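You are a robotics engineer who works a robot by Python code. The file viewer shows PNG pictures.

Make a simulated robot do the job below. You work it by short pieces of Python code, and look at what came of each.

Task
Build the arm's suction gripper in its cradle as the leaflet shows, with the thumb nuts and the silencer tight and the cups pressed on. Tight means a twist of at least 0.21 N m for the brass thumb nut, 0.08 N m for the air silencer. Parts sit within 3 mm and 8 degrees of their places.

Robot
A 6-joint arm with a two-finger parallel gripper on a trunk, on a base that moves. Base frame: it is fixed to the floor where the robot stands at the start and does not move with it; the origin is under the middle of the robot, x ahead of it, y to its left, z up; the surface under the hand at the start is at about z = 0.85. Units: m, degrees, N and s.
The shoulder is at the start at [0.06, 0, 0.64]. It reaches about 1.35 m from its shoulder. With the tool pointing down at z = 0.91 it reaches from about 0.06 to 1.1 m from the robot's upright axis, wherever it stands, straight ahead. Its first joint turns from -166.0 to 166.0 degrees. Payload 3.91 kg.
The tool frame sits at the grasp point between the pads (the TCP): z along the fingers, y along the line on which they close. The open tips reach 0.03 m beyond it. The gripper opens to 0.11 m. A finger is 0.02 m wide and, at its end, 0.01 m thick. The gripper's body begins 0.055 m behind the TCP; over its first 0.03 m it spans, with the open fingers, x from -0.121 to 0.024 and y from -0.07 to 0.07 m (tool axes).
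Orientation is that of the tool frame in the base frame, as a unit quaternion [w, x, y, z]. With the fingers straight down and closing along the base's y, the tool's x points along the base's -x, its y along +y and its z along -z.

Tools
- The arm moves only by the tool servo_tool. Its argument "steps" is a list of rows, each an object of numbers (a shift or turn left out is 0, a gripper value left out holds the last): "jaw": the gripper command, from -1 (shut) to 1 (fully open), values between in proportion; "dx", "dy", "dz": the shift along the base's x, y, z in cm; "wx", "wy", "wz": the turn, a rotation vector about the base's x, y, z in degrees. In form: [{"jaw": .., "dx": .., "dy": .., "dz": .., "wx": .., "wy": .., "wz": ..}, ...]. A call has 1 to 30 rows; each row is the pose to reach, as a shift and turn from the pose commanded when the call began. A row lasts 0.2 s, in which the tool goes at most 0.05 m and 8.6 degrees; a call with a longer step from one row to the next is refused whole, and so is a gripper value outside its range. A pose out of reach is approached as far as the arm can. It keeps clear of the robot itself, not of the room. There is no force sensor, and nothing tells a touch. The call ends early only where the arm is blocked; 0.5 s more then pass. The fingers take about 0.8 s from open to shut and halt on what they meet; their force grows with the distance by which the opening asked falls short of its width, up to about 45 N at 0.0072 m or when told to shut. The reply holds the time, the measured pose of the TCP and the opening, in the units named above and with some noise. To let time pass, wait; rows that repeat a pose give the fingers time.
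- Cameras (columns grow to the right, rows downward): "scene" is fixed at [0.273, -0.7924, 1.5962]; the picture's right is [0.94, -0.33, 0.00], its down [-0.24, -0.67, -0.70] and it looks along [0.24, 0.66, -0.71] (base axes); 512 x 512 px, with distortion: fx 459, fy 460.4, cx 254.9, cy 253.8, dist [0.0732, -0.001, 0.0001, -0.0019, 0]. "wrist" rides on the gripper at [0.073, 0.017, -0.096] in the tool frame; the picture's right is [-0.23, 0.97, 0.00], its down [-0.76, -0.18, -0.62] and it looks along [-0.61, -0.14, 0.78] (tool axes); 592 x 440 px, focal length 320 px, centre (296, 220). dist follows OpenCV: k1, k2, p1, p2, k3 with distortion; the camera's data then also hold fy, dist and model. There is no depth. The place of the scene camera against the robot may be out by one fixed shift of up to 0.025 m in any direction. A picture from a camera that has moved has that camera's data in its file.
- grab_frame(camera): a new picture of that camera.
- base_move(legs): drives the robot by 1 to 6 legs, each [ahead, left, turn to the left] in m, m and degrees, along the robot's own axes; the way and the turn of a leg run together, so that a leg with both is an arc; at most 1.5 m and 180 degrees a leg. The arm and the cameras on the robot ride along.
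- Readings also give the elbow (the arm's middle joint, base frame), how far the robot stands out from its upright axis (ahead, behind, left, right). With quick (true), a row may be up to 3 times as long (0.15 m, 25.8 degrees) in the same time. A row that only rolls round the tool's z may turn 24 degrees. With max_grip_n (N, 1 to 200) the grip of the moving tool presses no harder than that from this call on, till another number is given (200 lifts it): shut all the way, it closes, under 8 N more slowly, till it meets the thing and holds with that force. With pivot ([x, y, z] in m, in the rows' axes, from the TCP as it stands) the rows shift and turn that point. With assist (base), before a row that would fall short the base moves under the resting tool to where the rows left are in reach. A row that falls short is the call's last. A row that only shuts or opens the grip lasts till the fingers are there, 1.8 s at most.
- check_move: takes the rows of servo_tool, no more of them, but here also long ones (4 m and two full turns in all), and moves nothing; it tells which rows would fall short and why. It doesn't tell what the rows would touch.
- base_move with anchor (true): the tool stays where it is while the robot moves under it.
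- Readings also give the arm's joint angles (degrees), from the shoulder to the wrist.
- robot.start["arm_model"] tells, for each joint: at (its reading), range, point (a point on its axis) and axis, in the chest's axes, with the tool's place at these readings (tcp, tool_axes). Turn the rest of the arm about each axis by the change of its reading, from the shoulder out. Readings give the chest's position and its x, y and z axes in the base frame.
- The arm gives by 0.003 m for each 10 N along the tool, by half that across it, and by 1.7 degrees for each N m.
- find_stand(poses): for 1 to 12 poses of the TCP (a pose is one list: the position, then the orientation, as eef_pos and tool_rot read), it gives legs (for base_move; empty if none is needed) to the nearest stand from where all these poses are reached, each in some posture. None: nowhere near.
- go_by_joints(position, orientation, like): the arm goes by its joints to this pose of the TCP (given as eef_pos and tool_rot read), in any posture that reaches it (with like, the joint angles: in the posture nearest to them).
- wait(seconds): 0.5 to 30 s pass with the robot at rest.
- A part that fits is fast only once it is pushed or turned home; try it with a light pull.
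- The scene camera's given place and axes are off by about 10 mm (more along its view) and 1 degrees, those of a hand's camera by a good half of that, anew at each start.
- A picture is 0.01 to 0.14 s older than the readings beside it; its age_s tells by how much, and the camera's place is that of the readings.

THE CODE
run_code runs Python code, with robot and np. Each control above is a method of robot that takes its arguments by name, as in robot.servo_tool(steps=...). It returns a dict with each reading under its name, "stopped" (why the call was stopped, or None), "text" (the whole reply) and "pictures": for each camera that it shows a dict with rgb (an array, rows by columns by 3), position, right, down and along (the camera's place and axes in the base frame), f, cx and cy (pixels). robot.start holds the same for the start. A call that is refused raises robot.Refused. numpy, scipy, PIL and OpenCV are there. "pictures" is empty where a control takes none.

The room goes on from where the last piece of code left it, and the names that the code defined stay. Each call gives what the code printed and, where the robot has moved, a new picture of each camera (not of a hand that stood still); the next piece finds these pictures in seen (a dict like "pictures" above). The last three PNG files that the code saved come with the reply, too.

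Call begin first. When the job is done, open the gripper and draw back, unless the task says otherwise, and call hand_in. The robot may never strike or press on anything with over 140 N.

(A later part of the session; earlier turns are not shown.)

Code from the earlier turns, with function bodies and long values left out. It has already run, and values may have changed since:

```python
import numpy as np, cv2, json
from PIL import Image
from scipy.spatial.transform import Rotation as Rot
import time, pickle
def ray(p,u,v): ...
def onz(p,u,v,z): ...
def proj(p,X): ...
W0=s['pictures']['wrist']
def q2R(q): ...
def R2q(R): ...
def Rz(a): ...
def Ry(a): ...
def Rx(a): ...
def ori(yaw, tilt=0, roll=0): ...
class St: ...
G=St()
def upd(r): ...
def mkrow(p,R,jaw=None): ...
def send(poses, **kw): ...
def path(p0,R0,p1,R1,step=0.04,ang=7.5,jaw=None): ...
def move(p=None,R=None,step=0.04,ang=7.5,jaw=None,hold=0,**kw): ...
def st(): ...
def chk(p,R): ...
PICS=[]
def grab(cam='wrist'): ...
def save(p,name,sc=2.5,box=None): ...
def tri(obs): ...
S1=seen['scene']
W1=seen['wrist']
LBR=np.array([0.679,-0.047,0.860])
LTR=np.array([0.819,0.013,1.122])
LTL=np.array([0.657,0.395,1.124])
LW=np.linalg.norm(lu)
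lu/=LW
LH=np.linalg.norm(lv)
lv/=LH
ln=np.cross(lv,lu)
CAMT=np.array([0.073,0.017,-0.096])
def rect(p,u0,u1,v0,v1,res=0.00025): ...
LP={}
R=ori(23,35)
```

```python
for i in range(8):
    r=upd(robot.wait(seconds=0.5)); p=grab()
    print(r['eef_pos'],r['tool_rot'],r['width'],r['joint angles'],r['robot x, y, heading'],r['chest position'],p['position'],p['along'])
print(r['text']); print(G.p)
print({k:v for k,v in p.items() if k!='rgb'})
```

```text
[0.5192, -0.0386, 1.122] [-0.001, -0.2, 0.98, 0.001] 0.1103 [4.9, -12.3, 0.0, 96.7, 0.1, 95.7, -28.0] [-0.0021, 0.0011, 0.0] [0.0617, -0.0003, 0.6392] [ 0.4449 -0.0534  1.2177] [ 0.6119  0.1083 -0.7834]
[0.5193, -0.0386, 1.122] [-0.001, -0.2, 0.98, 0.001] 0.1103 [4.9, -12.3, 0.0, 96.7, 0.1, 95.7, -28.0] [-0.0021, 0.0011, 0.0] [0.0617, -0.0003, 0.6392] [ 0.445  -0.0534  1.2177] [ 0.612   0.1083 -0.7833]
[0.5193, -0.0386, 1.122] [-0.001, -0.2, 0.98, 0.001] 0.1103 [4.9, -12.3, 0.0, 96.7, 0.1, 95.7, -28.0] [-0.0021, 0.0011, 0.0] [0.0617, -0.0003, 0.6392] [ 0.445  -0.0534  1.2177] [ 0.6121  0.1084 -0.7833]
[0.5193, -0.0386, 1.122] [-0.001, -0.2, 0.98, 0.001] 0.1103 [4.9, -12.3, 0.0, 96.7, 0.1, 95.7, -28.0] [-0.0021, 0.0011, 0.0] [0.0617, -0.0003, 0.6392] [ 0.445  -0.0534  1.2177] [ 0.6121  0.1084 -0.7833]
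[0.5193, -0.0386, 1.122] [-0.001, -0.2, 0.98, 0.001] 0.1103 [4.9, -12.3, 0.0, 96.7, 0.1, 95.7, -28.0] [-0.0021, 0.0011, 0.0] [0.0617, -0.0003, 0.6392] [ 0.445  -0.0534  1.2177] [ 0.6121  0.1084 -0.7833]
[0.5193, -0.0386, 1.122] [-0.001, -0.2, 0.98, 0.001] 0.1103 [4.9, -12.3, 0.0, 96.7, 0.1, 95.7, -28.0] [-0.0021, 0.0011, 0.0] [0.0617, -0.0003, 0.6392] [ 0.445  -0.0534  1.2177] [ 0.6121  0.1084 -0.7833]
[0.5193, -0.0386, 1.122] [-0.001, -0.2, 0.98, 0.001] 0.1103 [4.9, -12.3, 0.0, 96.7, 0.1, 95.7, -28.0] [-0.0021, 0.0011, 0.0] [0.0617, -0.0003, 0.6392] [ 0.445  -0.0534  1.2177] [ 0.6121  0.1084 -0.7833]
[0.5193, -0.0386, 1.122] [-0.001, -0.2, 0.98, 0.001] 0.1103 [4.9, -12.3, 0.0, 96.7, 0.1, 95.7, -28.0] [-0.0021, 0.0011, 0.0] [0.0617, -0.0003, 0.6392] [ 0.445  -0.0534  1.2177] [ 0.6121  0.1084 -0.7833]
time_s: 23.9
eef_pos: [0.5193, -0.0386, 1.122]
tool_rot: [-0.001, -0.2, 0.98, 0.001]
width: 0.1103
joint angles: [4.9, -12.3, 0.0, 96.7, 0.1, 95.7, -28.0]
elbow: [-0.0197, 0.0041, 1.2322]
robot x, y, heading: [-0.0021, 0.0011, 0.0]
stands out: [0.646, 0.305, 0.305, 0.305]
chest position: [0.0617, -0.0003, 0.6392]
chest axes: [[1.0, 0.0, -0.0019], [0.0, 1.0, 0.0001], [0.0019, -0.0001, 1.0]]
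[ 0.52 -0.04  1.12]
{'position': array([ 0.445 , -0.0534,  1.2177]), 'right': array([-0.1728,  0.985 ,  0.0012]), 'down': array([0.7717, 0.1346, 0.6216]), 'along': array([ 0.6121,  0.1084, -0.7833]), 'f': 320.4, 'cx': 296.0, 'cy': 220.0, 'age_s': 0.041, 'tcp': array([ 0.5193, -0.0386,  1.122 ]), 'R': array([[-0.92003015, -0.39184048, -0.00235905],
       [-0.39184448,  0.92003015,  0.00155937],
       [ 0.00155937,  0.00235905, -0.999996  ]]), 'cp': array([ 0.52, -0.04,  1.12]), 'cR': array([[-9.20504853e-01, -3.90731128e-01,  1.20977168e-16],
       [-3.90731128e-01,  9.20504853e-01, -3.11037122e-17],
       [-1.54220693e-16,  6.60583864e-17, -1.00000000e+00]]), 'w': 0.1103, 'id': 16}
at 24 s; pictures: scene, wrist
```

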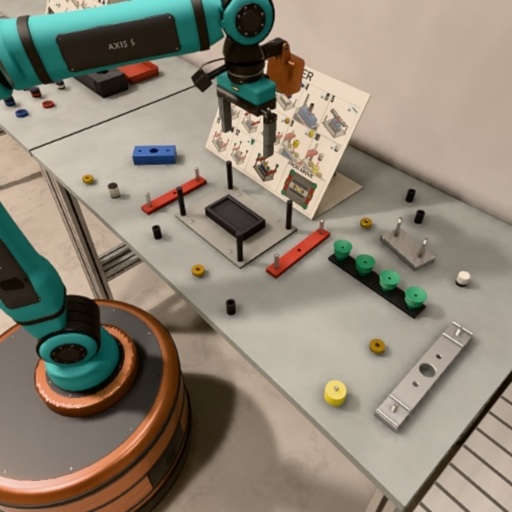

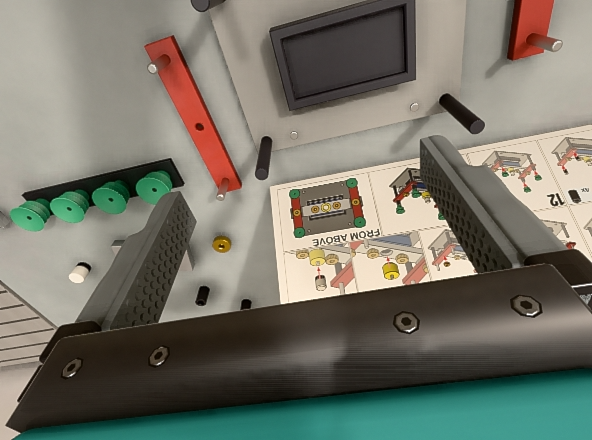

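```python
def camR(p): return np.stack([p['right'],p['down'],p['along']],1)
Rs=[p['R'].T@camR(p) for p in PICS]; RC0=Rot.from_matrix(np.array(Rs)).mean().as_matrix()
TC0=np.mean([p['R'].T@(p['position']-p['tcp']) for p in PICS[9:]],0); print(RC0,TC0)
HP=np.array([[x,y,z] for x in(-.012,.012) for y in(-.07,.07) for z in (.03,)]+[[x,y,z] for x in(-.135,.03) for y in(-.075,.075) for z in(-.055,-.2)]+[[.1,y,z] for y in(-.01,.05) for z in (-.07,-.13)])
def clear(p,R):
    X=np.array(p)+HP@R.T; d=X-LTL
    u=d@lu;v=d@lv;n=d@ln
    du=np.maximum(0,np.maximum(-u,u-LW));dv=np.maximum(0,np.maximum(-v,v-LH))
    return np.sqrt(du**2+dv**2+n**2).min(), X[:,2].min()
def look(T,R,dist,uv=(296,110)):
    d=R@RC0@np.array([(uv[0]-296)/320.4,(uv[1]-220)/320.4,1]); d/=np.linalg.norm(d)
    return np.array(T)-d*dist-R@TC0
def settle(n=1):
    upd(robot.wait(seconds=0.6*n))
T=LTL+0.23*lu+0.22*lv; print(T)
views=[(23,0,0,.36),(63,0,0,.38),(103,0,0,.40),(143,0,0,.42),(83,15,0,.38),(53,25,0,.33),(23,35,0,.33),(23,20,20,.3),(23,20,-20,.3),(-7,25,0,.33),(-37,15,0,.38),(-17,0,0,.38),(-57,0,0,.40),(-97,0,0,.42),(-57,0,-20,.40),(23,10,0,.27)]
pl=[]
for y,t,ro,d in views:
    R=ori(y,t,ro);p=look(T,R,d); pl.append((p,R)); print(y,t,ro,p.round(3),np.round(clear(p,R),3))
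prev=(G.p,G.R)
for p,R in pl:
    print(round(min(clear(a,b)[0] for a,b,_ in path(*prev,p,R,0.01,3)),3),end=' ');prev=(p,R)
```

```text
[[-2.27228452e-01 -7.61643417e-01 -6.06849682e-01]
 [ 9.73841436e-01 -1.77525345e-01 -1.41836560e-01]
 [ 2.97683421e-04 -6.23204667e-01  7.82058728e-01]] [ 0.07430677  0.01572306 -0.09554742]
[0.64464242 0.14093027 0.93269956]
23 0 0 [0.6   0.135 1.176] [0.11  1.146]
63 0 0 [0.61  0.103 1.195] [0.111 1.165]
103 0 0 [0.643 0.083 1.214] [0.089 1.184]
143 0 0 [0.685 0.09  1.233] [0.084 1.203]
83 15 0 [0.617 0.027 1.173] [0.108 1.141]
53 25 0 [0.564 0.05  1.114] [0.127 1.081]
23 35 0 [0.502 0.091 1.09 ] [0.177 1.058]
23 20 20 [0.59  0.056 1.092] [0.086 1.039]
23 20 -20 [0.542 0.174 1.087] [0.081 1.034]
-7 25 0 [0.525 0.165 1.114] [0.118 1.081]
-37 15 0 [0.56  0.221 1.173] [0.087 1.141]
-17 0 0 [0.601 0.168 1.195] [0.095 1.165]
-57 0 0 [0.626 0.196 1.214] [0.07  1.184]
-97 0 0 [0.669 0.201 1.233] [0.08  1.203]
-57 0 -20 [0.706 0.248 1.192] [0.044 1.14 ]
23 10 0 [0.605 0.129 1.087] [0.05  1.055]
0.107 0.111 0.089 0.082 0.08 0.109 0.131 0.086 0.081 0.085 0.087 0.087 0.07 0.07 0.044 0.001
at 24 s; pictures: none, as the robot has not moved
```

```python
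CAL=[]
def go(p,R,**kw):
    c=min(clear(a,b)[0] for a,b,_ in path(G.p,G.R,p,R,0.01,3))
    assert c>kw.pop('mc',0.03),c
    return move(p,R,**kw)
for p,R in pl[:14]:
    go(p,R); settle(); settle(); CAL.append(grab()); st()
go(*pl[12]); go(*pl[11]); go([0.5,0.05,1.18],ori(23))
ims=[cv2.resize(p['rgb'],(370,275)) for p in CAL]+[np.zeros((275,370,3),np.uint8)]*2
Image.fromarray(np.vstack([np.hstack(ims[i*4:i*4+4]) for i in range(4)])).save('m.png')
```

```text
t 26.9 pos [0.6003 0.1356 1.1782] err mm [0.1 0.7 1.9] rot err [0.2  0.16 0.07] w 0.1103 j [-14.2, -2.0, 0.0, 80.8, 0.1, 101.2, -8.9]
t 29.9 pos [0.6102 0.1037 1.1976] err mm [0.1 1.1 2.5] rot err [-0.02  0.26  0.03] w 0.1103 j [-10.7, -1.1, 0.0, 77.9, 0.0, 103.4, -52.3]
t 33.6 pos [0.641  0.0838 1.2177] err mm [-1.8  1.1  3.7] rot err [-0.16 -0.02 -0.09] w 0.1103 j [-8.2, 2.2, 0.0, 72.0, -0.1, 105.7, -94.7]
t 36.7 pos [0.6846 0.0906 1.2351] err mm [-0.4  0.6  2.3] rot err [-0.07  0.15 -0.09] w 0.1103 j [-8.4, 7.5, 0.0, 63.6, -0.1, 108.9, -134.7]
t 40.3 pos [0.616  0.029  1.1731] err mm [-1.3  1.6 -0.2] rot err [0.08 0.17 0.07] w 0.1103 j [2.7, -2.9, 0.0, 83.0, 15.3, 98.4, -83.2]
t 43.9 pos [0.5636 0.0504 1.1154] err mm [-0.4  0.7  1.7] rot err [0.42 0.13 0.42] w 0.1103 j [2.5, -13.5, 0.0, 100.5, 21.1, 79.2, -57.2]
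t 46.9 pos [0.5011 0.0913 1.0918] err mm [-0.9  0.6  1.9] rot err [ 0.06 -0.04  0.24] w 0.1103 j [-7.7, -25.2, 0.0, 113.3, 10.5, 58.2, -18.3]
t 49.7 pos [0.5899 0.0566 1.0941] err mm [-0.5  0.8  2. ] rot err [ 0.15  0.1  -0.06] w 0.1103 j [4.0, -9.6, 0.0, 99.8, 27.2, 82.0, -32.4]
t 52.8 pos [0.5403 0.1776 1.089 ] err mm [-1.6  3.4  1.5] rot err [0.01 0.09 0.14] w 0.1103 j [-28.7, -14.3, 0.0, 104.3, -22.8, 73.4, 12.5]
t 55.3 pos [0.5247 0.1659 1.1152] err mm [-0.7  0.7  1.5] rot err [-0.17 -0.11 -0.2 ] w 0.1103 j [-25.3, -16.8, 0.0, 103.2, -13.9, 72.5, 34.1]
t 59.0 pos [0.5595 0.2222 1.1737] err mm [-0.5  0.8  0.4] rot err [-0.17  0.03 -0.07] w 0.1103 j [-29.1, -5.6, 0.0, 85.6, -13.8, 93.6, 64.5]
t 61.6 pos [0.5998 0.1685 1.1954] err mm [-1.1  0.2  0.3] rot err [0.13 0.1  0.2 ] w 0.1103 j [-17.3, -0.6, 0.0, 77.4, 0.1, 103.1, 34.2]
t 64.6 pos [0.6267 0.1953 1.2166] err mm [ 0.3 -1.   2.6] rot err [0.05 0.1  0.13] w 0.1103 j [-19.2, 3.4, 0.0, 70.6, 0.1, 105.9, 76.1]
t 67.6 pos [0.6685 0.2017 1.2345] err mm [-0.1  0.4  1.7] rot err [0.01 0.16 0.11] w 0.1103 j [-18.5, 8.7, 0.0, 62.2, 0.0, 109.2, 115.3]
at 73 s; pictures: scene, wrist, m.png
```

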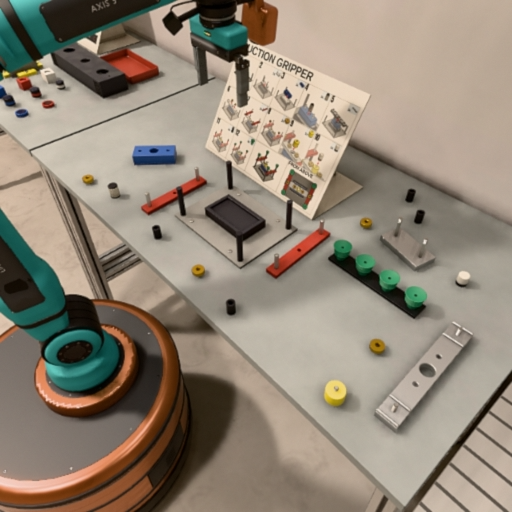

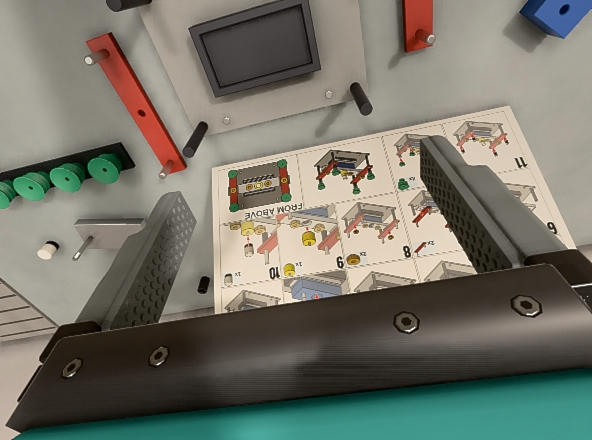

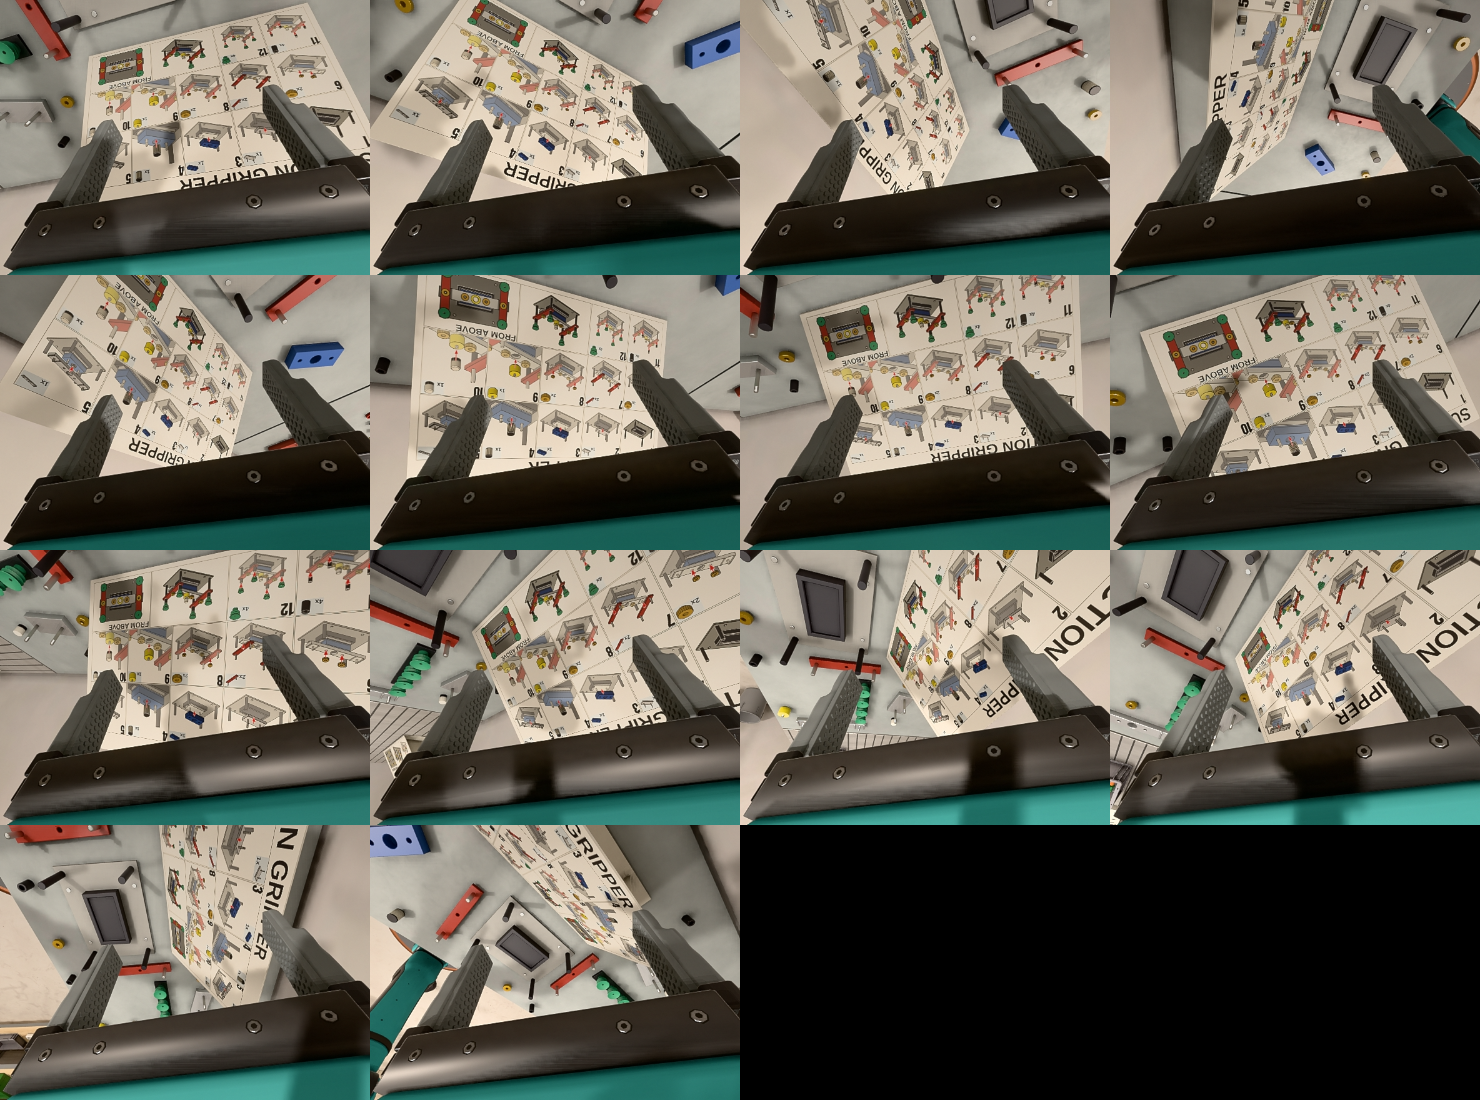

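```python
for p in CAL+[PICS[16]]:
    Rt=camR(p)@RC0.T
    print((Rt.T@(p['position']-p['tcp'])*1000).round(1), ((p['position']-Rt@CAMT-p['tcp'])*1000).round(1), Rot.from_matrix(Rt@p['R'].T).as_rotvec(degrees=True).round(2), ((p['position']-Rt@CAMT-p['cp'])*1000).round(1))
```

```text
[ 73.1  18.  -94. ] [-0.5  0.9 -2. ] [-0.16  0.03  0.02] [-0.4  1.6 -0.1]
[ 73.5  18.4 -94.7] [-1.5  0.2 -1.3] [-0.01  0.06 -0.03] [-1.5  1.3  1.2]
[ 73.   18.3 -94.4] [-1.2 -0.3 -1.5] [-0.03  0.03 -0.03] [-3.   0.9  2.2]
[ 71.6  18.  -95.3] [-1.7  0.1 -0.7] [-0.07 -0.07  0.1 ] [-2.1  0.7  1.6]
[ 73.6  17.4 -96. ] [-0.5 -0.5 -0.1] [ 0.06  0.07 -0.03] [-1.7  1.1 -0.3]
[ 73.5  17.5 -94.8] [-0.3  0.3 -1.3] [-0.15 -0.01 -0.1 ] [-0.7  1.   0.4]
[ 72.7  16.3 -94.9] [ 1.1 -0.3 -0.7] [ 0.12 -0.03  0.05] [0.2 0.3 1.2]
[ 73.   16.1 -94.8] [ 0.6 -0.2 -1.3] [ 0.04 -0.22 -0.07] [0.2 0.6 0.7]
[ 72.4  16.2 -95.5] [ 1.  -0.6 -0. ] [-0.06 -0.05  0.01] [-0.7  2.8  1.5]
[ 74.   18.2 -94.7] [-0.2  1.2 -1.6] [0.02 0.08 0.1 ] [-0.8  1.9 -0.1]
[ 71.9  15.  -95.9] [-0.3 -2.3  0.2] [ 0.13 -0.06  0.02] [-0.8 -1.5  0.6]
[ 72.5  17.6 -96.3] [0.7 0.5 0.3] [0.07 0.03 0.01] [-0.4  0.7  0.6]
[ 75.4  16.9 -93.9] [-1.4  2.  -2.1] [ 0.06  0.1  -0.03] [-1.2  1.   0.5]
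[ 73.2  15.2 -95. ] [-1.8  0.4 -1. ] [-0.12  0.02 -0.  ] [-1.8  0.7  0.7]
[ 74.3  15.7 -95.5] [-0.7 -1.7 -0.4] [-0.02 -0.01  0.02] [-1.4 -0.3  1.6]
at 73 s; pictures: none, as the robot has not moved
```

```python
from scipy.optimize import least_squares
HM=np.full((440,592),255,np.uint8)
cv2.fillPoly(HM,[np.array([[0,440],[0,400],[35,345],[50,318],[75,312],[120,228],[140,222],[160,186],[182,186],[202,220],[166,318],[470,265],[414,178],[414,134],[445,130],[470,158],[490,158],[570,245],[592,245],[592,440]])],0)
RES=0.0005
def rectm(p):
    us=np.arange(0,LW,RES);vs=np.arange(0,LH,RES)
    U,V=np.meshgrid(us,vs);X=LTL+U.reshape(-1,1)*lu+V.reshape(-1,1)*lv
    m=proj(p,X).astype(np.float32).reshape(len(vs),len(us),2)
    fr=((X-p['position'])@p['along']>0.02).reshape(len(vs),len(us))
    g=cv2.remap(p['rgb'],m[...,0],m[...,1],cv2.INTER_CUBIC).astype(np.float32)
    k=(cv2.remap(HM,m[...,0],m[...,1],cv2.INTER_NEAREST)>0)&fr
    g=np.log(g+15); g=cv2.GaussianBlur(g,(0,0),1.2)-cv2.GaussianBlur(g,(0,0),7)
    return g,k
ALL=CAL+list(LP.values())+[PICS[16]]
RM=[rectm(p) for p in ALL]
ref=6
g0,k0=RM[ref]
cs=cv2.goodFeaturesToTrack(g0.mean(2),250,0.03,16,mask=cv2.erode(k0.astype(np.uint8),np.ones((41,41),np.uint8)),blockSize=11)[:,0].astype(int)
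h=18;sr=26
cs=np.array([c for c in cs if h+8<c[0]<g0.shape[1]-h-8 and h+8<c[1]<g0.shape[0]-h-8])
obs=[]
for i,(g,k) in enumerate(RM):
    gp=np.pad(g,((60,60),(60,60),(0,0)));kp=np.pad(k,60);n=0;tmp=[]
    for j,(x,y) in enumerate(cs):
        t=g0[y-h:y+h+1,x-h:x+h+1]
        w=gp[y+60-h-sr:y+60+h+sr+1,x+60-h-sr:x+60+h+sr+1]
        c=cv2.matchTemplate(w,t,cv2.TM_CCOEFF_NORMED); _,mx,_,(a,b)=cv2.minMaxLoc(c)
        if mx<0.8 or a in(0,2*sr) or b in(0,2*sr): continue
        xx=x+a-sr;yy=y+b-sr
        if not kp[yy+60-h:yy+60+h+1,xx+60-h:xx+60+h+1].all(): continue
        dx=(c[b,a-1]-c[b,a+1])/(2*(c[b,a-1]-2*c[b,a]+c[b,a+1]));dy=(c[b-1,a]-c[b+1,a])/(2*(c[b-1,a]-2*c[b,a]+c[b+1,a]))
        uv=proj(ALL[i],LTL+(xx+dx)*RES*lu+(yy+dy)*RES*lv)[0]
        tmp.append((i,j,*uv))
    print(i,len(tmp),end='; ')
    if len(tmp)>=10: obs+=tmp
obs=np.array(obs);print(len(cs),len(obs))
```

```text
0 183; 1 181; 2 166; 3 125; 4 174; 5 159; 6 202; 7 170; 8 160; 9 153; 10 137; 11 149; 12 129; 13 18; 14 44; 15 55; 16 29; 17 40; 18 68; 19 80; 20 84; 21 105; 22 61; 23 61; 202 2733
at 73 s; pictures: none, as the robot has not moved
```

```python
from scipy.sparse import lil_matrix
oi=obs[:,0].astype(int);oj=obs[:,1].astype(int);ouv=obs[:,2:]
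NP=len(ALL);NJ=len(cs)
def BA(src,sp,sr_,freef=False):
    Rt=np.array([camR(p)@RC0.T for p in ALL])
    if src=='cam': Pt=np.array([p['position'] for p in ALL])-Rt@CAMT
    elif src=='tcp': Pt=np.array([p['tcp'] for p in ALL])
    else: Pt=np.array([p['cp'] for p in ALL]); Rt=np.array([p['cR'] for p in ALL])
    def res(x):
        dT=x[0:3]*1e-3;dR=Rot.from_rotvec(x[3:6]*1e-3).as_matrix();f=320.4+x[6];k1=x[7]*1e-3;cx=296+x[8];cy=220+x[9]
        pl=x[10:13]*1e-3
        pp=x[13:13+6*NP].reshape(-1,6);ab=x[13+6*NP:].reshape(-1,2)*1e-3+cs*RES
        X=LTL+ab[:,:1]*lu+ab[:,1:]*lv+(pl[0]+pl[1]*ab[:,:1]+pl[2]*ab[:,1:])*ln
        Ri=Rot.from_rotvec(pp[:,3:]*1e-3).as_matrix()@Rt
        C=Pt+pp[:,:3]*1e-3+Ri@(CAMT+dT);Rc=Ri@dR@RC0
        Y=np.einsum('nji,nj->ni',Rc[oi],X[oj]-C[oi]);xy=Y[:,:2]/Y[:,2:]
        xy=xy*(1+k1*(xy**2).sum(1,keepdims=True))
        e=(xy*f+[cx,cy]-ouv)/0.25
        e=e/np.sqrt(np.sqrt(1+(e/2)**2))
        w=1e-2 if freef else 1e2
        return np.concatenate([e.ravel(),(pp/np.array([sp]*3+[sr_]*3)).ravel(),x[6:10]*w,x[13+6*NP:]*1e-2])
    n=13+6*NP+2*NJ;m=2*len(oi)+6*NP+4+2*NJ
    S=lil_matrix((m,n),dtype=int)
    for k in range(len(oi)):
        for r_ in(2*k,2*k+1):
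            S[r_,:13]=1;S[r_,13+6*oi[k]:19+6*oi[k]]=1;S[r_,13+6*NP+2*oj[k]:15+6*NP+2*oj[k]]=1
    b=2*len(oi)
    for k in range(6*NP):S[b+k,13+k]=1
    for k in range(4):S[b+6*NP+k,6+k]=1
    for k in range(2*NJ):S[b+6*NP+4+k,13+6*NP+k]=1
    from scipy.optimize._numdiff import approx_derivative,group_columns
    S=S.tocsr();gr=group_columns(S);x=np.zeros(n)
    for it in range(15):
        J=approx_derivative(res,x,method='2-point',abs_step=1e-4,sparsity=(S,gr));H=(J.T@J).toarray();x=x-np.linalg.solve(H,J.T@res(x))
    r_=res(x);sd=np.sqrt(np.diag(np.linalg.inv(H)))
    pp=x[13:13+6*NP].reshape(-1,6)
    print(src,'cost',(r_**2).sum().round(0),'med px',(np.median(np.abs(r_[:b]))*.25).round(3),'x',x[:13].round(2),'sd',sd[:10].round(2),'pose rms',pp.std(0).round(2))
    return x
t=time.time()
xc=BA('cam',0.7,1.5);xt=BA('tcp',0.7,1.5);xk=BA('cmd',0.7,1.5);xf=BA('cam',0.7,1.5,True);print(time.time()-t)
print(xc[13:13+6*NP].reshape(-1,6).round(2))
```

```text
cam cost 9012.0 med px 0.041 x [ 7.35  0.53 -5.12 -4.75  0.41  5.29  0.   -0.   -0.   -0.   -3.87 16.64
 -3.63] sd [0.35 0.29 0.6  0.53 0.54 1.04 0.01 0.01 0.01 0.01] pose rms [0.83 0.99 0.65 0.85 1.07 0.79]
tcp cost 6472.0 med px 0.04 x [ 6.33  0.23 -3.14 -4.98  0.6   6.08  0.   -0.   -0.   -0.   -4.48 16.9
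 -3.54] sd [0.35 0.29 0.59 0.53 0.53 1.03 0.01 0.01 0.01 0.01] pose rms [0.68 0.93 0.7  0.93 0.87 0.8 ]
cmd cost 6332.0 med px 0.041 x [ 5.62  0.74 -3.81 -5.73  0.05  6.68 -0.   -0.   -0.   -0.   -5.64 17.87
 -4.75] sd [0.35 0.29 0.6  0.53 0.52 1.04 0.01 0.01 0.01 0.01] pose rms [0.47 0.79 0.77 1.77 1.1  2.15]
cam cost 8980.0 med px 0.04 x [ 7.21  0.29 -4.8  -4.53  2.49  6.14 -0.37 -0.92 -0.55 -0.87 -3.75 16.47
 -4.15] sd [0.36 0.29 0.61 0.63 0.85 1.1  0.22 0.55 0.19 0.28] pose rms [0.86 0.96 0.62 0.8  0.77 0.69]
11.373341083526611
[[ 0.3   0.3   1.    0.5  -0.18 -0.2 ]
 [ 0.21  0.45 -0.09 -1.08 -0.8  -0.65]
 [ 0.05  0.58 -0.35  0.71  0.57  1.44]
 [-0.41 -0.37  0.05  1.37  2.07  0.53]
 [-0.35 -0.34  0.39  0.24 -1.31  0.08]
 [-0.51 -0.05  0.54 -0.26 -0.41 -0.48]
 [-1.72  0.35  0.2  -1.23  0.66 -1.24]
 [-0.94 -0.19 -0.18 -0.61  1.63  0.13]
 [-0.83 -0.17 -0.85  1.35  1.72  0.07]
 [-0.53 -0.62  0.64  0.61 -1.27  0.98]
 [-0.61  1.25  0.59 -0.24 -0.4   0.9 ]
 [-0.58 -0.89 -0.26 -0.46 -0.64 -0.08]
 [ 0.2  -1.13  0.97 -0.61 -2.72  0.02]
 [ 0.75  0.79 -0.25  0.69 -0.66 -0.24]
 [ 0.03 -1.7  -0.34 -0.02  1.14 -1.16]
 [ 0.3   1.76  0.12 -0.24  0.61 -0.67]
 [ 0.78 -0.46 -0.21  0.26  0.36 -0.25]
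 [ 2.04  0.39 -1.11  0.57  0.09 -0.62]
 [ 0.31 -0.51  0.04 -0.22  0.88 -1.49]
 [-0.64  1.    0.27 -1.2   0.6   0.09]
 [ 1.93 -2.38  0.46 -1.79 -0.86 -0.72]
 [ 0.36 -0.45 -1.32 -1.01 -0.19  0.56]
 [-0.54  1.99  0.96  1.44 -0.4   1.83]
 [ 0.45  0.38 -1.22  0.2   0.36  0.13]]
at 73 s; pictures: none, as the robot has not moved
```

```python
Rt=np.array([camR(p)@RC0.T for p in ALL])
Pc=np.array([p['position'] for p in ALL])-Rt@CAMT; Pt=np.array([p['tcp'] for p in ALL]); Pk=np.array([p['cp'] for p in ALL])
pp=xt[13:13+6*NP].reshape(-1,6); Ptrue=Pt+pp[:,:3]*1e-3; Rtrue=Rot.from_rotvec(pp[:,3:]*1e-3).as_matrix()@Rt
np.set_printoptions(suppress=True,linewidth=200,precision=4)
for i in range(NP):
    print(i,((Pt[i]-Ptrue[i])*1e3).round(1),((Pc[i]-Ptrue[i])*1e3).round(1),((Pk[i]-Ptrue[i])*1e3).round(1),Rot.from_matrix(ALL[i]['cR']@Rtrue[i].T).as_rotvec(degrees=True).round(2),Rot.from_matrix(Rt[i]@Rtrue[i].T).as_rotvec(degrees=True).round(2))
for A in(Pt,Pc,Pk,(Pt+Pc)/2,(Pt+Pc+Pk)/3): print(((A-Ptrue)*1e3).mean(0).round(2),((A-Ptrue)*1e3).std(0).round(2))
```

```text
0 [-0.3 -1.3  0.1] [-0.8 -0.4 -2. ] [-0.4 -2.  -1.8] [-0.09 -0.18 -0.09] [-0.05  0.01  0.01]
1 [ 0.7 -0.4  0.6] [-0.9 -0.3 -0.8] [ 0.6 -1.5 -1.9] [ 0.06 -0.28  0.04] [0.03 0.04 0.03]
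2 [0.4 0.3 1.2] [-0.9  0.  -0.4] [ 2.2 -0.8 -2.5] [ 0.07 -0.05  0.04] [-0.12 -0.03 -0.08]
3 [ 1.5 -0.3 -0.1] [-0.2 -0.3 -0.8] [ 1.9 -0.9 -2.4] [ 0.15 -0.15 -0.03] [ 0.01 -0.08 -0.02]
4 [ 0.1  1.2 -0.9] [-0.3  0.7 -1.1] [ 1.4 -0.4 -0.7] [-0.18 -0.16 -0.04] [-0.05  0.08 -0.  ]
5 [ 0.5 -0.  -0.1] [ 0.2  0.3 -1.4] [ 0.9 -0.7 -1.8] [-0.27 -0.09 -0.28] [0.   0.03 0.04]
6 [ 0.5 -0.2 -0.2] [ 1.6 -0.5 -0.9] [ 1.4 -0.8 -2.1] [-0.11  0.05 -0.2 ] [ 0.07 -0.03  0.09]
7 [0.1 0.6 0.5] [ 0.7  0.3 -0.8] [ 0.6 -0.3 -1.5] [-0.17  0.04  0.13] [ 0.02 -0.08  0.  ]
8 [-0.3  0.4 -0. ] [ 0.7 -0.2 -0. ] [ 1.4 -2.9 -1.6] [-0.02 -0.14 -0.15] [-0.08 -0.1   0.  ]
9 [ 0.4 -1.   0.1] [ 0.2  0.2 -1.5] [ 1.  -1.7 -1.4] [0.11 0.08 0.04] [-0.04  0.05 -0.06]
10 [ 0.2  0.4 -1.5] [-0.1 -1.9 -1.4] [ 0.7 -0.4 -1.9] [0.06 0.04 0.01] [ 0.02  0.01 -0.05]
11 [-0.7  0.  -0.9] [-0.   0.5 -0.6] [ 0.4 -0.2 -1.2] [-0.19 -0.09 -0.22] [ 0.01  0.04 -0.  ]
12 [ 0.2 -1.3  0.3] [-1.2  0.7 -1.8] [-0.  -0.3 -2.3] [-0.11 -0.07 -0.11] [ 0.01  0.13 -0.02]
13 [-0.2 -1.2  0.3] [-1.9 -0.8 -0.7] [-0.1 -1.6 -1.4] [ 0.05 -0.18 -0.09] [-0.06  0.01  0.01]
14 [-0.3  0.7 -0.4] [-0.4  1.8  0.1] [ 1.2 -0.4 -1.3] [-0.11 -0.03  0.15] [ 0.01 -0.02  0.05]
15 [-0.7 -0.2 -0.2] [ 0.2 -1.5 -0.7] [ 0.5 -1.4 -1.8] [-0.25 -0.03  0.02] [ 0.02 -0.03  0.05]
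16 [-0.9  0.2 -0. ] [-0.   0.2 -0.2] [ 1.2 -0.8 -1.8] [-0.21 -0.03  0.14] [-0.02 -0.02  0.02]
17 [-1.4 -1.3 -0.4] [-1.3 -1.1  0.3] [ 0.8 -0.2 -1.5] [-0.1  -0.01  0.21] [-0.05 -0.    0.01]
18 [ 1.  -0.3 -1.1] [ 0.   0.6 -0.9] [ 0.  -1.4 -2.2] [-0.03  0.02  0.19] [ 0.01 -0.06  0.09]
19 [-1.   3.1  0.6] [ 0.4  1.1 -1. ] [ 0.4  0.4 -0.8] [0.02 0.   0.3 ] [ 0.08 -0.02  0.03]
20 [1.1 0.4 1.4] [-2.   1.9 -0.6] [ 0.8 -0.7 -2.2] [-0.1   0.02  0.14] [0.12 0.01 0.02]
21 [-0.6  0.2 -0.6] [-0.1  0.5  0.2] [ 1.3 -1.5 -2.4] [-0.23 -0.05  0.06] [ 0.06  0.02 -0.02]
22 [-0.  -0.2  0.9] [-0.  -1.2 -1.2] [ 0.9 -1.4 -2.8] [-0.21  0.01  0.07] [-0.05 -0.02 -0.11]
23 [-0.4  0.3  0.5] [-1.1 -1.4  0.1] [ 0.3 -1.1 -1.5] [-0.09 -0.14 -0.09] [-0.03 -0.01 -0.  ]
[-0.  0. -0.] [0.68 0.93 0.7 ]
[-0.31 -0.03 -0.75] [0.81 0.95 0.6 ]
[ 0.8  -0.96 -1.79] [0.61 0.72 0.51]
[-0.16 -0.01 -0.38] [0.52 0.77 0.46]
[ 0.16 -0.33 -0.85] [0.46 0.66 0.33]
at 73 s; pictures: none, as the robot has not moved
```

```python
G.off=((Pt+Pc)/2-Pk).mean(0); print(G.off)
def fused(p,usecmd=True):
    Rt=camR(p)@RC0.T
    Rf=Rot.from_matrix(np.array([Rt,p['R']])).mean([0.75,0.25]).as_matrix()
    Pc=p['position']-Rt@CAMT
    if usecmd: P=(Pc+p['tcp']+p['cp']+p.get('off',G.off))/3
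    else: P=(Pc+p['tcp'])/2
    return P,Rf
ALL0=ALL
ALL=[]
for p in ALL0:
    P,Rf=fused(p);q=dict(p);q['cp']=P;q['cR']=Rf;ALL.append(q)
xk=BA('cmd',0.45,0.9)
TC=CAMT+xk[:3]*1e-3; RC=Rot.from_rotvec(xk[3:6]*1e-3).as_matrix()@RC0
def setpose(q,P,Rf):
    Rc=Rf@RC
    q.update(position=P+Rf@TC,right=Rc[:,0],down=Rc[:,1],along=Rc[:,2],P=P,Rf=Rf); return q
def cor(p,usecmd=True):
    q=dict(p);q['raw']=p;q['usecmd']=usecmd
    return setpose(q,*fused(p,usecmd))
def shot(usecmd=True,wait=1.0):
    if wait: upd(robot.wait(seconds=wait))
    p=grab(); p['off']=G.off.copy()
    return cor(p,usecmd)
TY=23.1
def ortho(p,c,z,size=(0.12,0.12),yaw=TY,res=0.0002):
    # picture up = +a (away from robot), picture right = -b
    a=np.array([np.cos(np.radians(yaw)),np.sin(np.radians(yaw)),0]);b=np.array([-a[1],a[0],0])
    us=(np.arange(int(size[0]/res))-int(size[0]/res)//2)*res;vs=(np.arange(int(size[1]/res))-int(size[1]/res)//2)*res
    U,V=np.meshgrid(us,vs);X=np.array([c[0],c[1],z])-U.reshape(-1,1)*b-V.reshape(-1,1)*a
    m=proj(p,X).astype(np.float32).reshape(len(vs),len(us),2)
    return cv2.remap(p['rgb'],m[...,0],m[...,1],cv2.INTER_CUBIC)
def tile(ims,n,name):
    h=max(i.shape[0] for i in ims);w=max(i.shape[1] for i in ims)
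    ims=[np.pad(i,((0,h-i.shape[0]+2),(0,w-i.shape[1]+2),(0,0))) for i in ims]
    ims+=[np.zeros_like(ims[0])]*(-len(ims)%n)
    Image.fromarray(np.vstack([np.hstack(ims[i:i+n]) for i in range(0,len(ims),n)])).save(name)
print(TC,RC)
CC=[cor(p) for p in CAL]
# first survey: cradle from several sides
CR=np.array([0.505,0.015,0.87]); SV={'cradle':[]}
for y,z in ((23,0.22),(-30,0.22),(-67,0.22),(23,0.28),(70,0.22),(113,0.22)):
    R=ori(y);p=look(CR,R,z,(305,115));print(p.round(3),clear(p,R),end=' ')
    print(min(clear(a,b)[0] for a,b,_ in path(G.p,G.R,p,R,0.01,3)))
```

```text
[-0.001   0.0009  0.0014]
cmd cost 4673.0 med px 0.04 x [ 6.04  0.35 -4.17 -5.16  0.62  5.55  0.   -0.   -0.   -0.   -3.79 16.5  -3.47] sd [0.23 0.19 0.39 0.34 0.34 0.67 0.01 0.01 0.01 0.01] pose rms [0.39 0.47 0.3  0.59 0.6  0.64]
[ 0.079   0.0174 -0.1002] [[-0.2326 -0.761  -0.6056]
 [ 0.9726 -0.185  -0.1412]
 [-0.0046 -0.6218  0.7832]]
[0.505 0.011 0.981] (np.float64(0.09009740194189518), np.float64(0.9505752098351504)) 0.09009740194189526
[0.502 0.012 0.981] (np.float64(0.08722579230307305), np.float64(0.9505752098351504)) 0.08722579230307297
[0.501 0.015 0.981] (np.float64(0.10565526577658588), np.float64(0.9505752098351504)) 0.10565526577658588
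[0.485 0.006 1.037] (np.float64(0.13626166013718452), np.float64(1.006790472118668)) 0.1362616601371845
[0.508 0.012 0.981] (np.float64(0.07688449628403024), np.float64(0.9505752098351506)) 0.07688449628403024
[0.509 0.015 0.981] (np.float64(0.09882169335326904), np.float64(0.9505752098351504)) 0.09882169335326904
at 73 s; pictures: none, as the robot has not moved
```

```python
def survey(name,T,views,uv=(305,115)):
    SV.setdefault(name,[])
    for y,d in views:
        R=ori(y);go(look(T,R,d,uv),R);SV[name].append(shot())
survey('cradle',CR,((23,0.28),(23,0.22),(-67,0.22),(113,0.22)))
tile([cv2.resize(p['rgb'],None,fx=1.35,fy=1.35,interpolation=cv2.INTER_CUBIC) for p in SV['cradle']],2,'m.png')
tile([ortho(p,CR,0.87,(0.26,0.2),res=0.00033) for p in SV['cradle']],2,'o.png')
```

```text
at 89 s; pictures: scene, wrist, m.png, o.png
```

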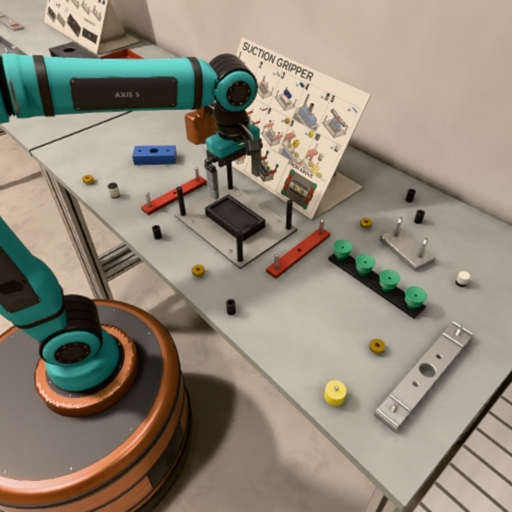

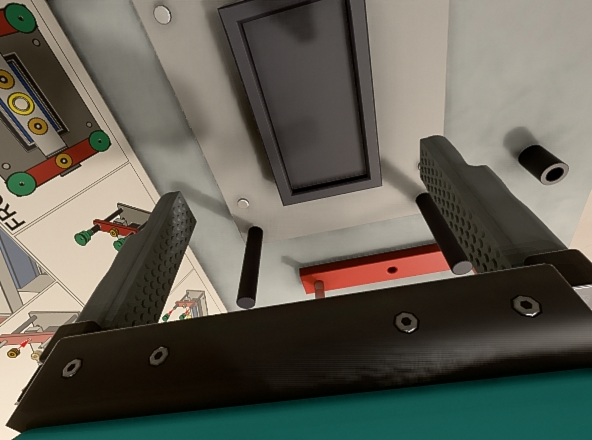

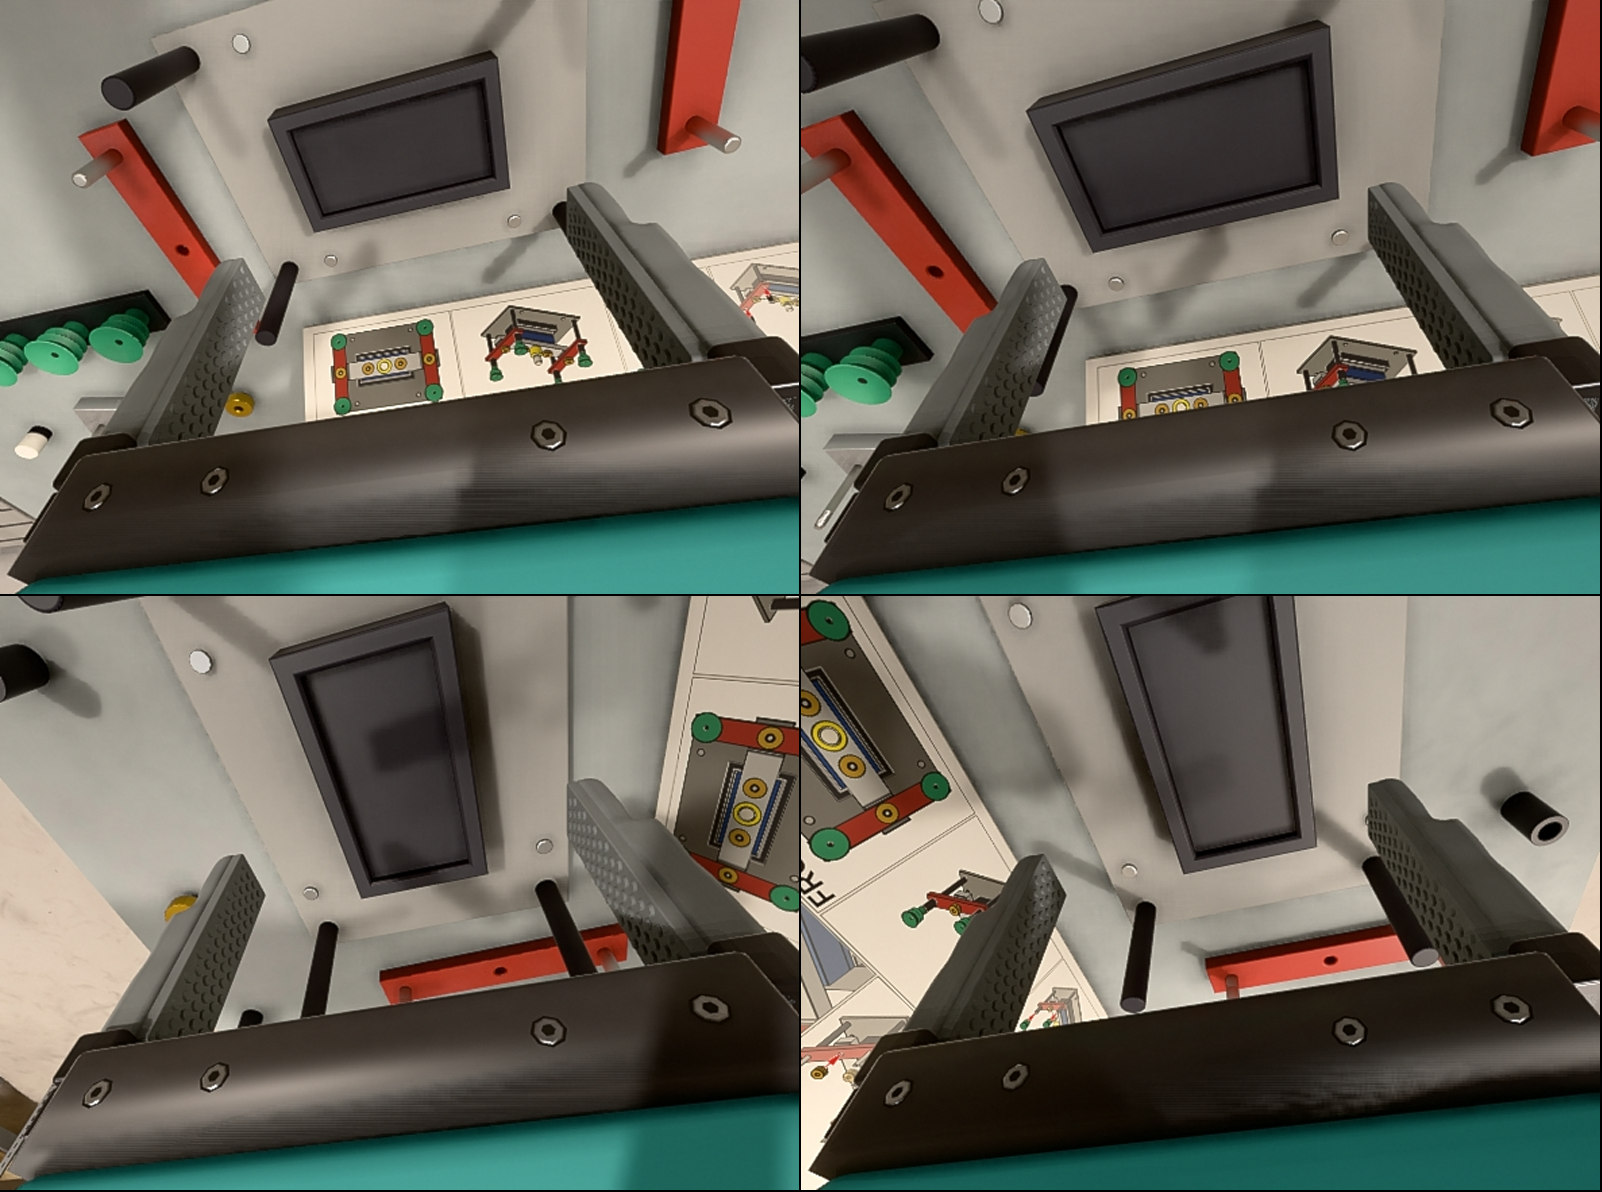

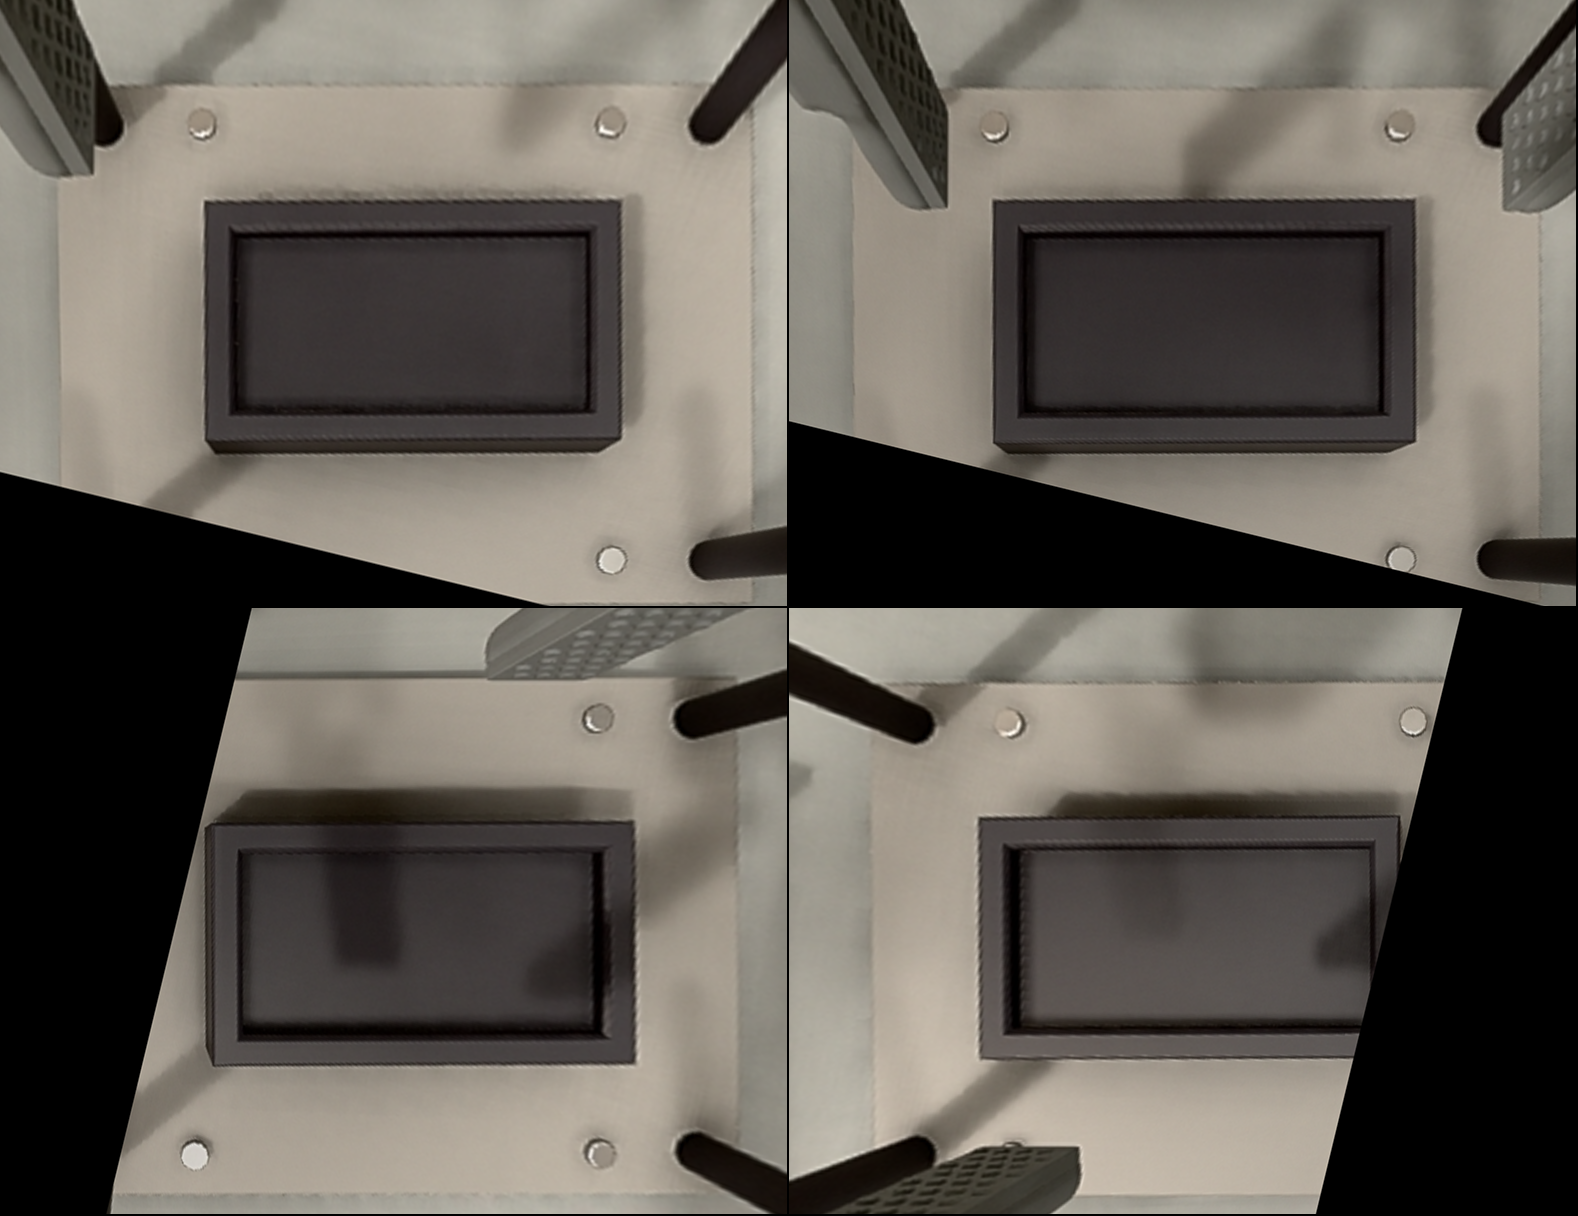

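```python
from scipy.ndimage import map_coordinates, gaussian_filter1d
def seg(a,b,n=12,m=0.08):
    a=np.array(a,float);b=np.array(b,float);t=np.linspace(m,1-m,n)[:,None]
    return a+(b-a)*t,np.tile((b-a)/np.linalg.norm(b-a),(n,1))
def circ(c,r,n=24,a0=0,a1=360):
    t=np.radians(np.linspace(a0,a1,n,endpoint=(a1-a0)<360))
    return np.array(c)+r*np.stack([np.cos(t),np.sin(t),0*t],1),np.stack([-np.sin(t),np.cos(t),0*t],1)
def rectp(c,yaw,L,W,n=12):
    # L along the local y, W along the local x
    Rr=Rz(yaw);P=[np.array(c)+Rr@[sx*W/2,sy*L/2,0] for sx,sy in((1,1),(-1,1),(-1,-1),(1,-1))]
    return [seg(P[i],P[(i+1)%4],n) for i in range(4)]
def camaz(p,c):
    d=p['position']-np.array(c);return np.degrees(np.arctan2(d[1],d[0]))
def sil(p,c,r,z0,z1,n=6):
    d=p['position'][:2]-np.array(c[:2]);az=np.arctan2(d[1],d[0]);h=np.arccos(min(0.99,r/np.linalg.norm(d)))
    return [seg([c[0]+r*np.cos(az+s_*h),c[1]+r*np.sin(az+s_*h),z0],[c[0]+r*np.cos(az+s_*h),c[1]+r*np.sin(az+s_*h),z1],n) for s_ in(1,-1)]
def cat(l): return np.vstack([a for a,b in l]),np.vstack([b for a,b in l])
def edges(p,uv,nr,sr,thr=4):
    img=p['rgb'].astype(np.float32);ts=np.arange(-sr-1.5,sr+1.51,0.25);tg=np.stack([-nr[:,1],nr[:,0]],1)
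    pr=0
    for k in(-1,0,1):
        Q=uv[:,None,:]+ts[None,:,None]*nr[:,None,:]+k*0.8*tg[:,None,:]
        pr=pr+cv2.remap(img,Q[...,0].astype(np.float32),Q[...,1].astype(np.float32),cv2.INTER_CUBIC)/3
    g=np.linalg.norm(gaussian_filter1d(pr,2.0,axis=1,order=1),axis=2)*4/np.sqrt(3)
    lm=np.zeros_like(g,bool);lm[:,1:-1]=(g[:,1:-1]>=g[:,:-2])&(g[:,1:-1]>g[:,2:]);lm[:,np.abs(ts)>sr]=False
    sc=np.where(lm,g*np.exp(-0.5*(ts/(sr*0.9))**2),0);i=sc.argmax(1);r_=np.arange(len(i));i=np.clip(i,1,len(ts)-2)
    a,b,c=g[r_,i-1],g[r_,i],g[r_,i+1];d=ts[i]+0.25*(a-c)/(2*(a-2*b+c)-1e-9)
    return d,(sc.max(1)>thr)
def efit(pics,model,x0,free=None,srs=(5,3,2,1.5),ps=0.45,mask=True,thr=4,prior=None,quiet=False,apply=False):
    x=dict(x0);keys=[k for k in x if free is None or k in free];n=len(keys);D=np.zeros((len(pics),3))
    sc=np.array([1.0 if k.startswith(('yaw','rx','ry')) else 1e-3 for k in keys])
    def shp(p,d): q=dict(p);q['position']=p['position']+d*1e-3;return q
    for sr in srs:
        O=[]
        for p,d in zip(pics,D):
            X,T=cat(model(x,p));q=shp(p,d);uv=proj(q,X);t=proj(q,X+T*1e-4)-uv;t/=np.linalg.norm(t,axis=1,keepdims=True)+1e-12;nr=np.stack([-t[:,1],t[:,0]],1)
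            H_,W_=p['rgb'].shape[:2]
            ok=(uv[:,0]>3)&(uv[:,0]<W_-4)&(uv[:,1]>3)&(uv[:,1]<H_-4)
            M=p.get('mask',HM if (mask and p.get('w',0)>0.1) else None)
            if M is not None: ok&=M[np.clip(uv[:,1].astype(int),0,H_-1),np.clip(uv[:,0].astype(int),0,W_-1)]>0
            dd,k=edges(p,uv,nr,sr,thr);ok&=k
            O.append((ok,(uv+dd[:,None]*nr)[ok],nr[ok]))
        def res(v,raw=False):
            y=dict(x);y.update({k:x[k]+v[i]*sc[i] for i,k in enumerate(keys)});dd=v[n:].reshape(-1,3);out=[]
            for p,d,(ok,e,nr) in zip(pics,dd,O):
                X,_=cat(model(y,p));out.append(((proj(shp(p,d),X[ok])-e)*nr).sum(1) if ok.any() else np.zeros(0))
            e=np.concatenate(out)
            if raw: return e,y,dd
            e=e/0.4;e=np.sign(e)*np.sqrt(np.log1p(e**2))
            pr=[(y[k]-x0[k])/(prior or {}).get(k,20*sc[i]) for i,k in enumerate(keys)]
            return np.concatenate([e,dd.ravel()/max(ps,1e-3),pr])
        so=least_squares(res,np.concatenate([np.zeros(n),D.ravel()]),diff_step=None,x_scale=1.0,max_nfev=30)
        e,x,D=res(so.x,True)
    sd=np.sqrt(np.diag(np.linalg.pinv(so.jac.T@so.jac)))
    if not quiet:
        print('  '.join(f"{k}={x[k]/sc[i]:.2f}±{sd[i]:.2f}" for i,k in enumerate(keys)),'| n',[int(o[0].sum()) for o in O],'mad %.2f'%np.median(np.abs(e)),'in %.2f'%(np.abs(e)<0.7).mean())
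        if ps>0.01: print('   shifts',D.round(2).tolist())
    G.fit=[shp(p,d) for p,d in zip(pics,D)];G.D=D*1e-3
    return x
def overlay(p,polys,sc=4,pad=15,box=None,pts=None):
    X,_=cat(polys);uv=proj(p,X);H_,W_=p['rgb'].shape[:2]
    if box is None: box=(max(0,int(uv[:,0].min())-pad),max(0,int(uv[:,1].min())-pad),min(W_,int(uv[:,0].max())+pad),min(H_,int(uv[:,1].max())+pad))
    im=cv2.resize(p['rgb'][box[1]:box[3],box[0]:box[2]],None,fx=sc,fy=sc,interpolation=cv2.INTER_CUBIC).copy()
    for u,v in uv: cv2.circle(im,(int(round((u-box[0]+.5)*sc-.5)),int(round((v-box[1]+.5)*sc-.5))),1,(0,255,255),-1)
    return im
def showfit(model,x,name='f.png',sc=3,n=2,pad=15,box=None):
    tile([overlay(p,model(x,p),sc,pad,box) for p in G.fit],n,name)
def m_cr(x,p):
    c=np.array([x['x'],x['y'],x['z']]);Rr=Rz(x['yaw']);l=rectp(c,x['yaw'],x['L'],x['W'],16)
    # keep only the sides that are silhouettes
    out=[]
    for (P,T) in l:
        m=P.mean(0);nn=m-c;out.append((P,T) if (p['position']-m)@nn<0 else (P[[0,8]],T[[0,8]]))
    for sx in(1,-1):
        for sy in(1,-1):
            q=c+Rr@[sx*x['sa'],sy*x['sb'],0];q[2]=x['sz'];az=camaz(p,q);out.append(circ(q,x['sr'],8,az+100,az+260))
    return out
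x0=dict(x=0.503,y=0.009,z=0.877,yaw=23.1,L=0.132,W=0.076,sa=0.0735,sb=0.0685,sz=0.86,sr=0.0045)
cr=efit(SV['cradle'],m_cr,x0,srs=(10,8,5,3,2,1.5))
showfit(m_cr,cr,sc=2)
```

```text
x=502.02±0.26  y=7.47±0.23  z=881.03±0.67  yaw=23.31±0.04  L=131.99±0.41  W=67.63±0.21  sa=73.39±0.29  sb=70.68±0.26  sz=844.11±0.92  sr=5.28±0.23 | n [64, 64, 57, 53] mad 0.08 in 0.93
   shifts [[-0.12, -0.43, -0.19], [-0.05, 0.27, -0.48], [0.38, 0.08, 0.19], [-0.21, 0.08, 0.48]]
at 89 s; pictures: f.png
```

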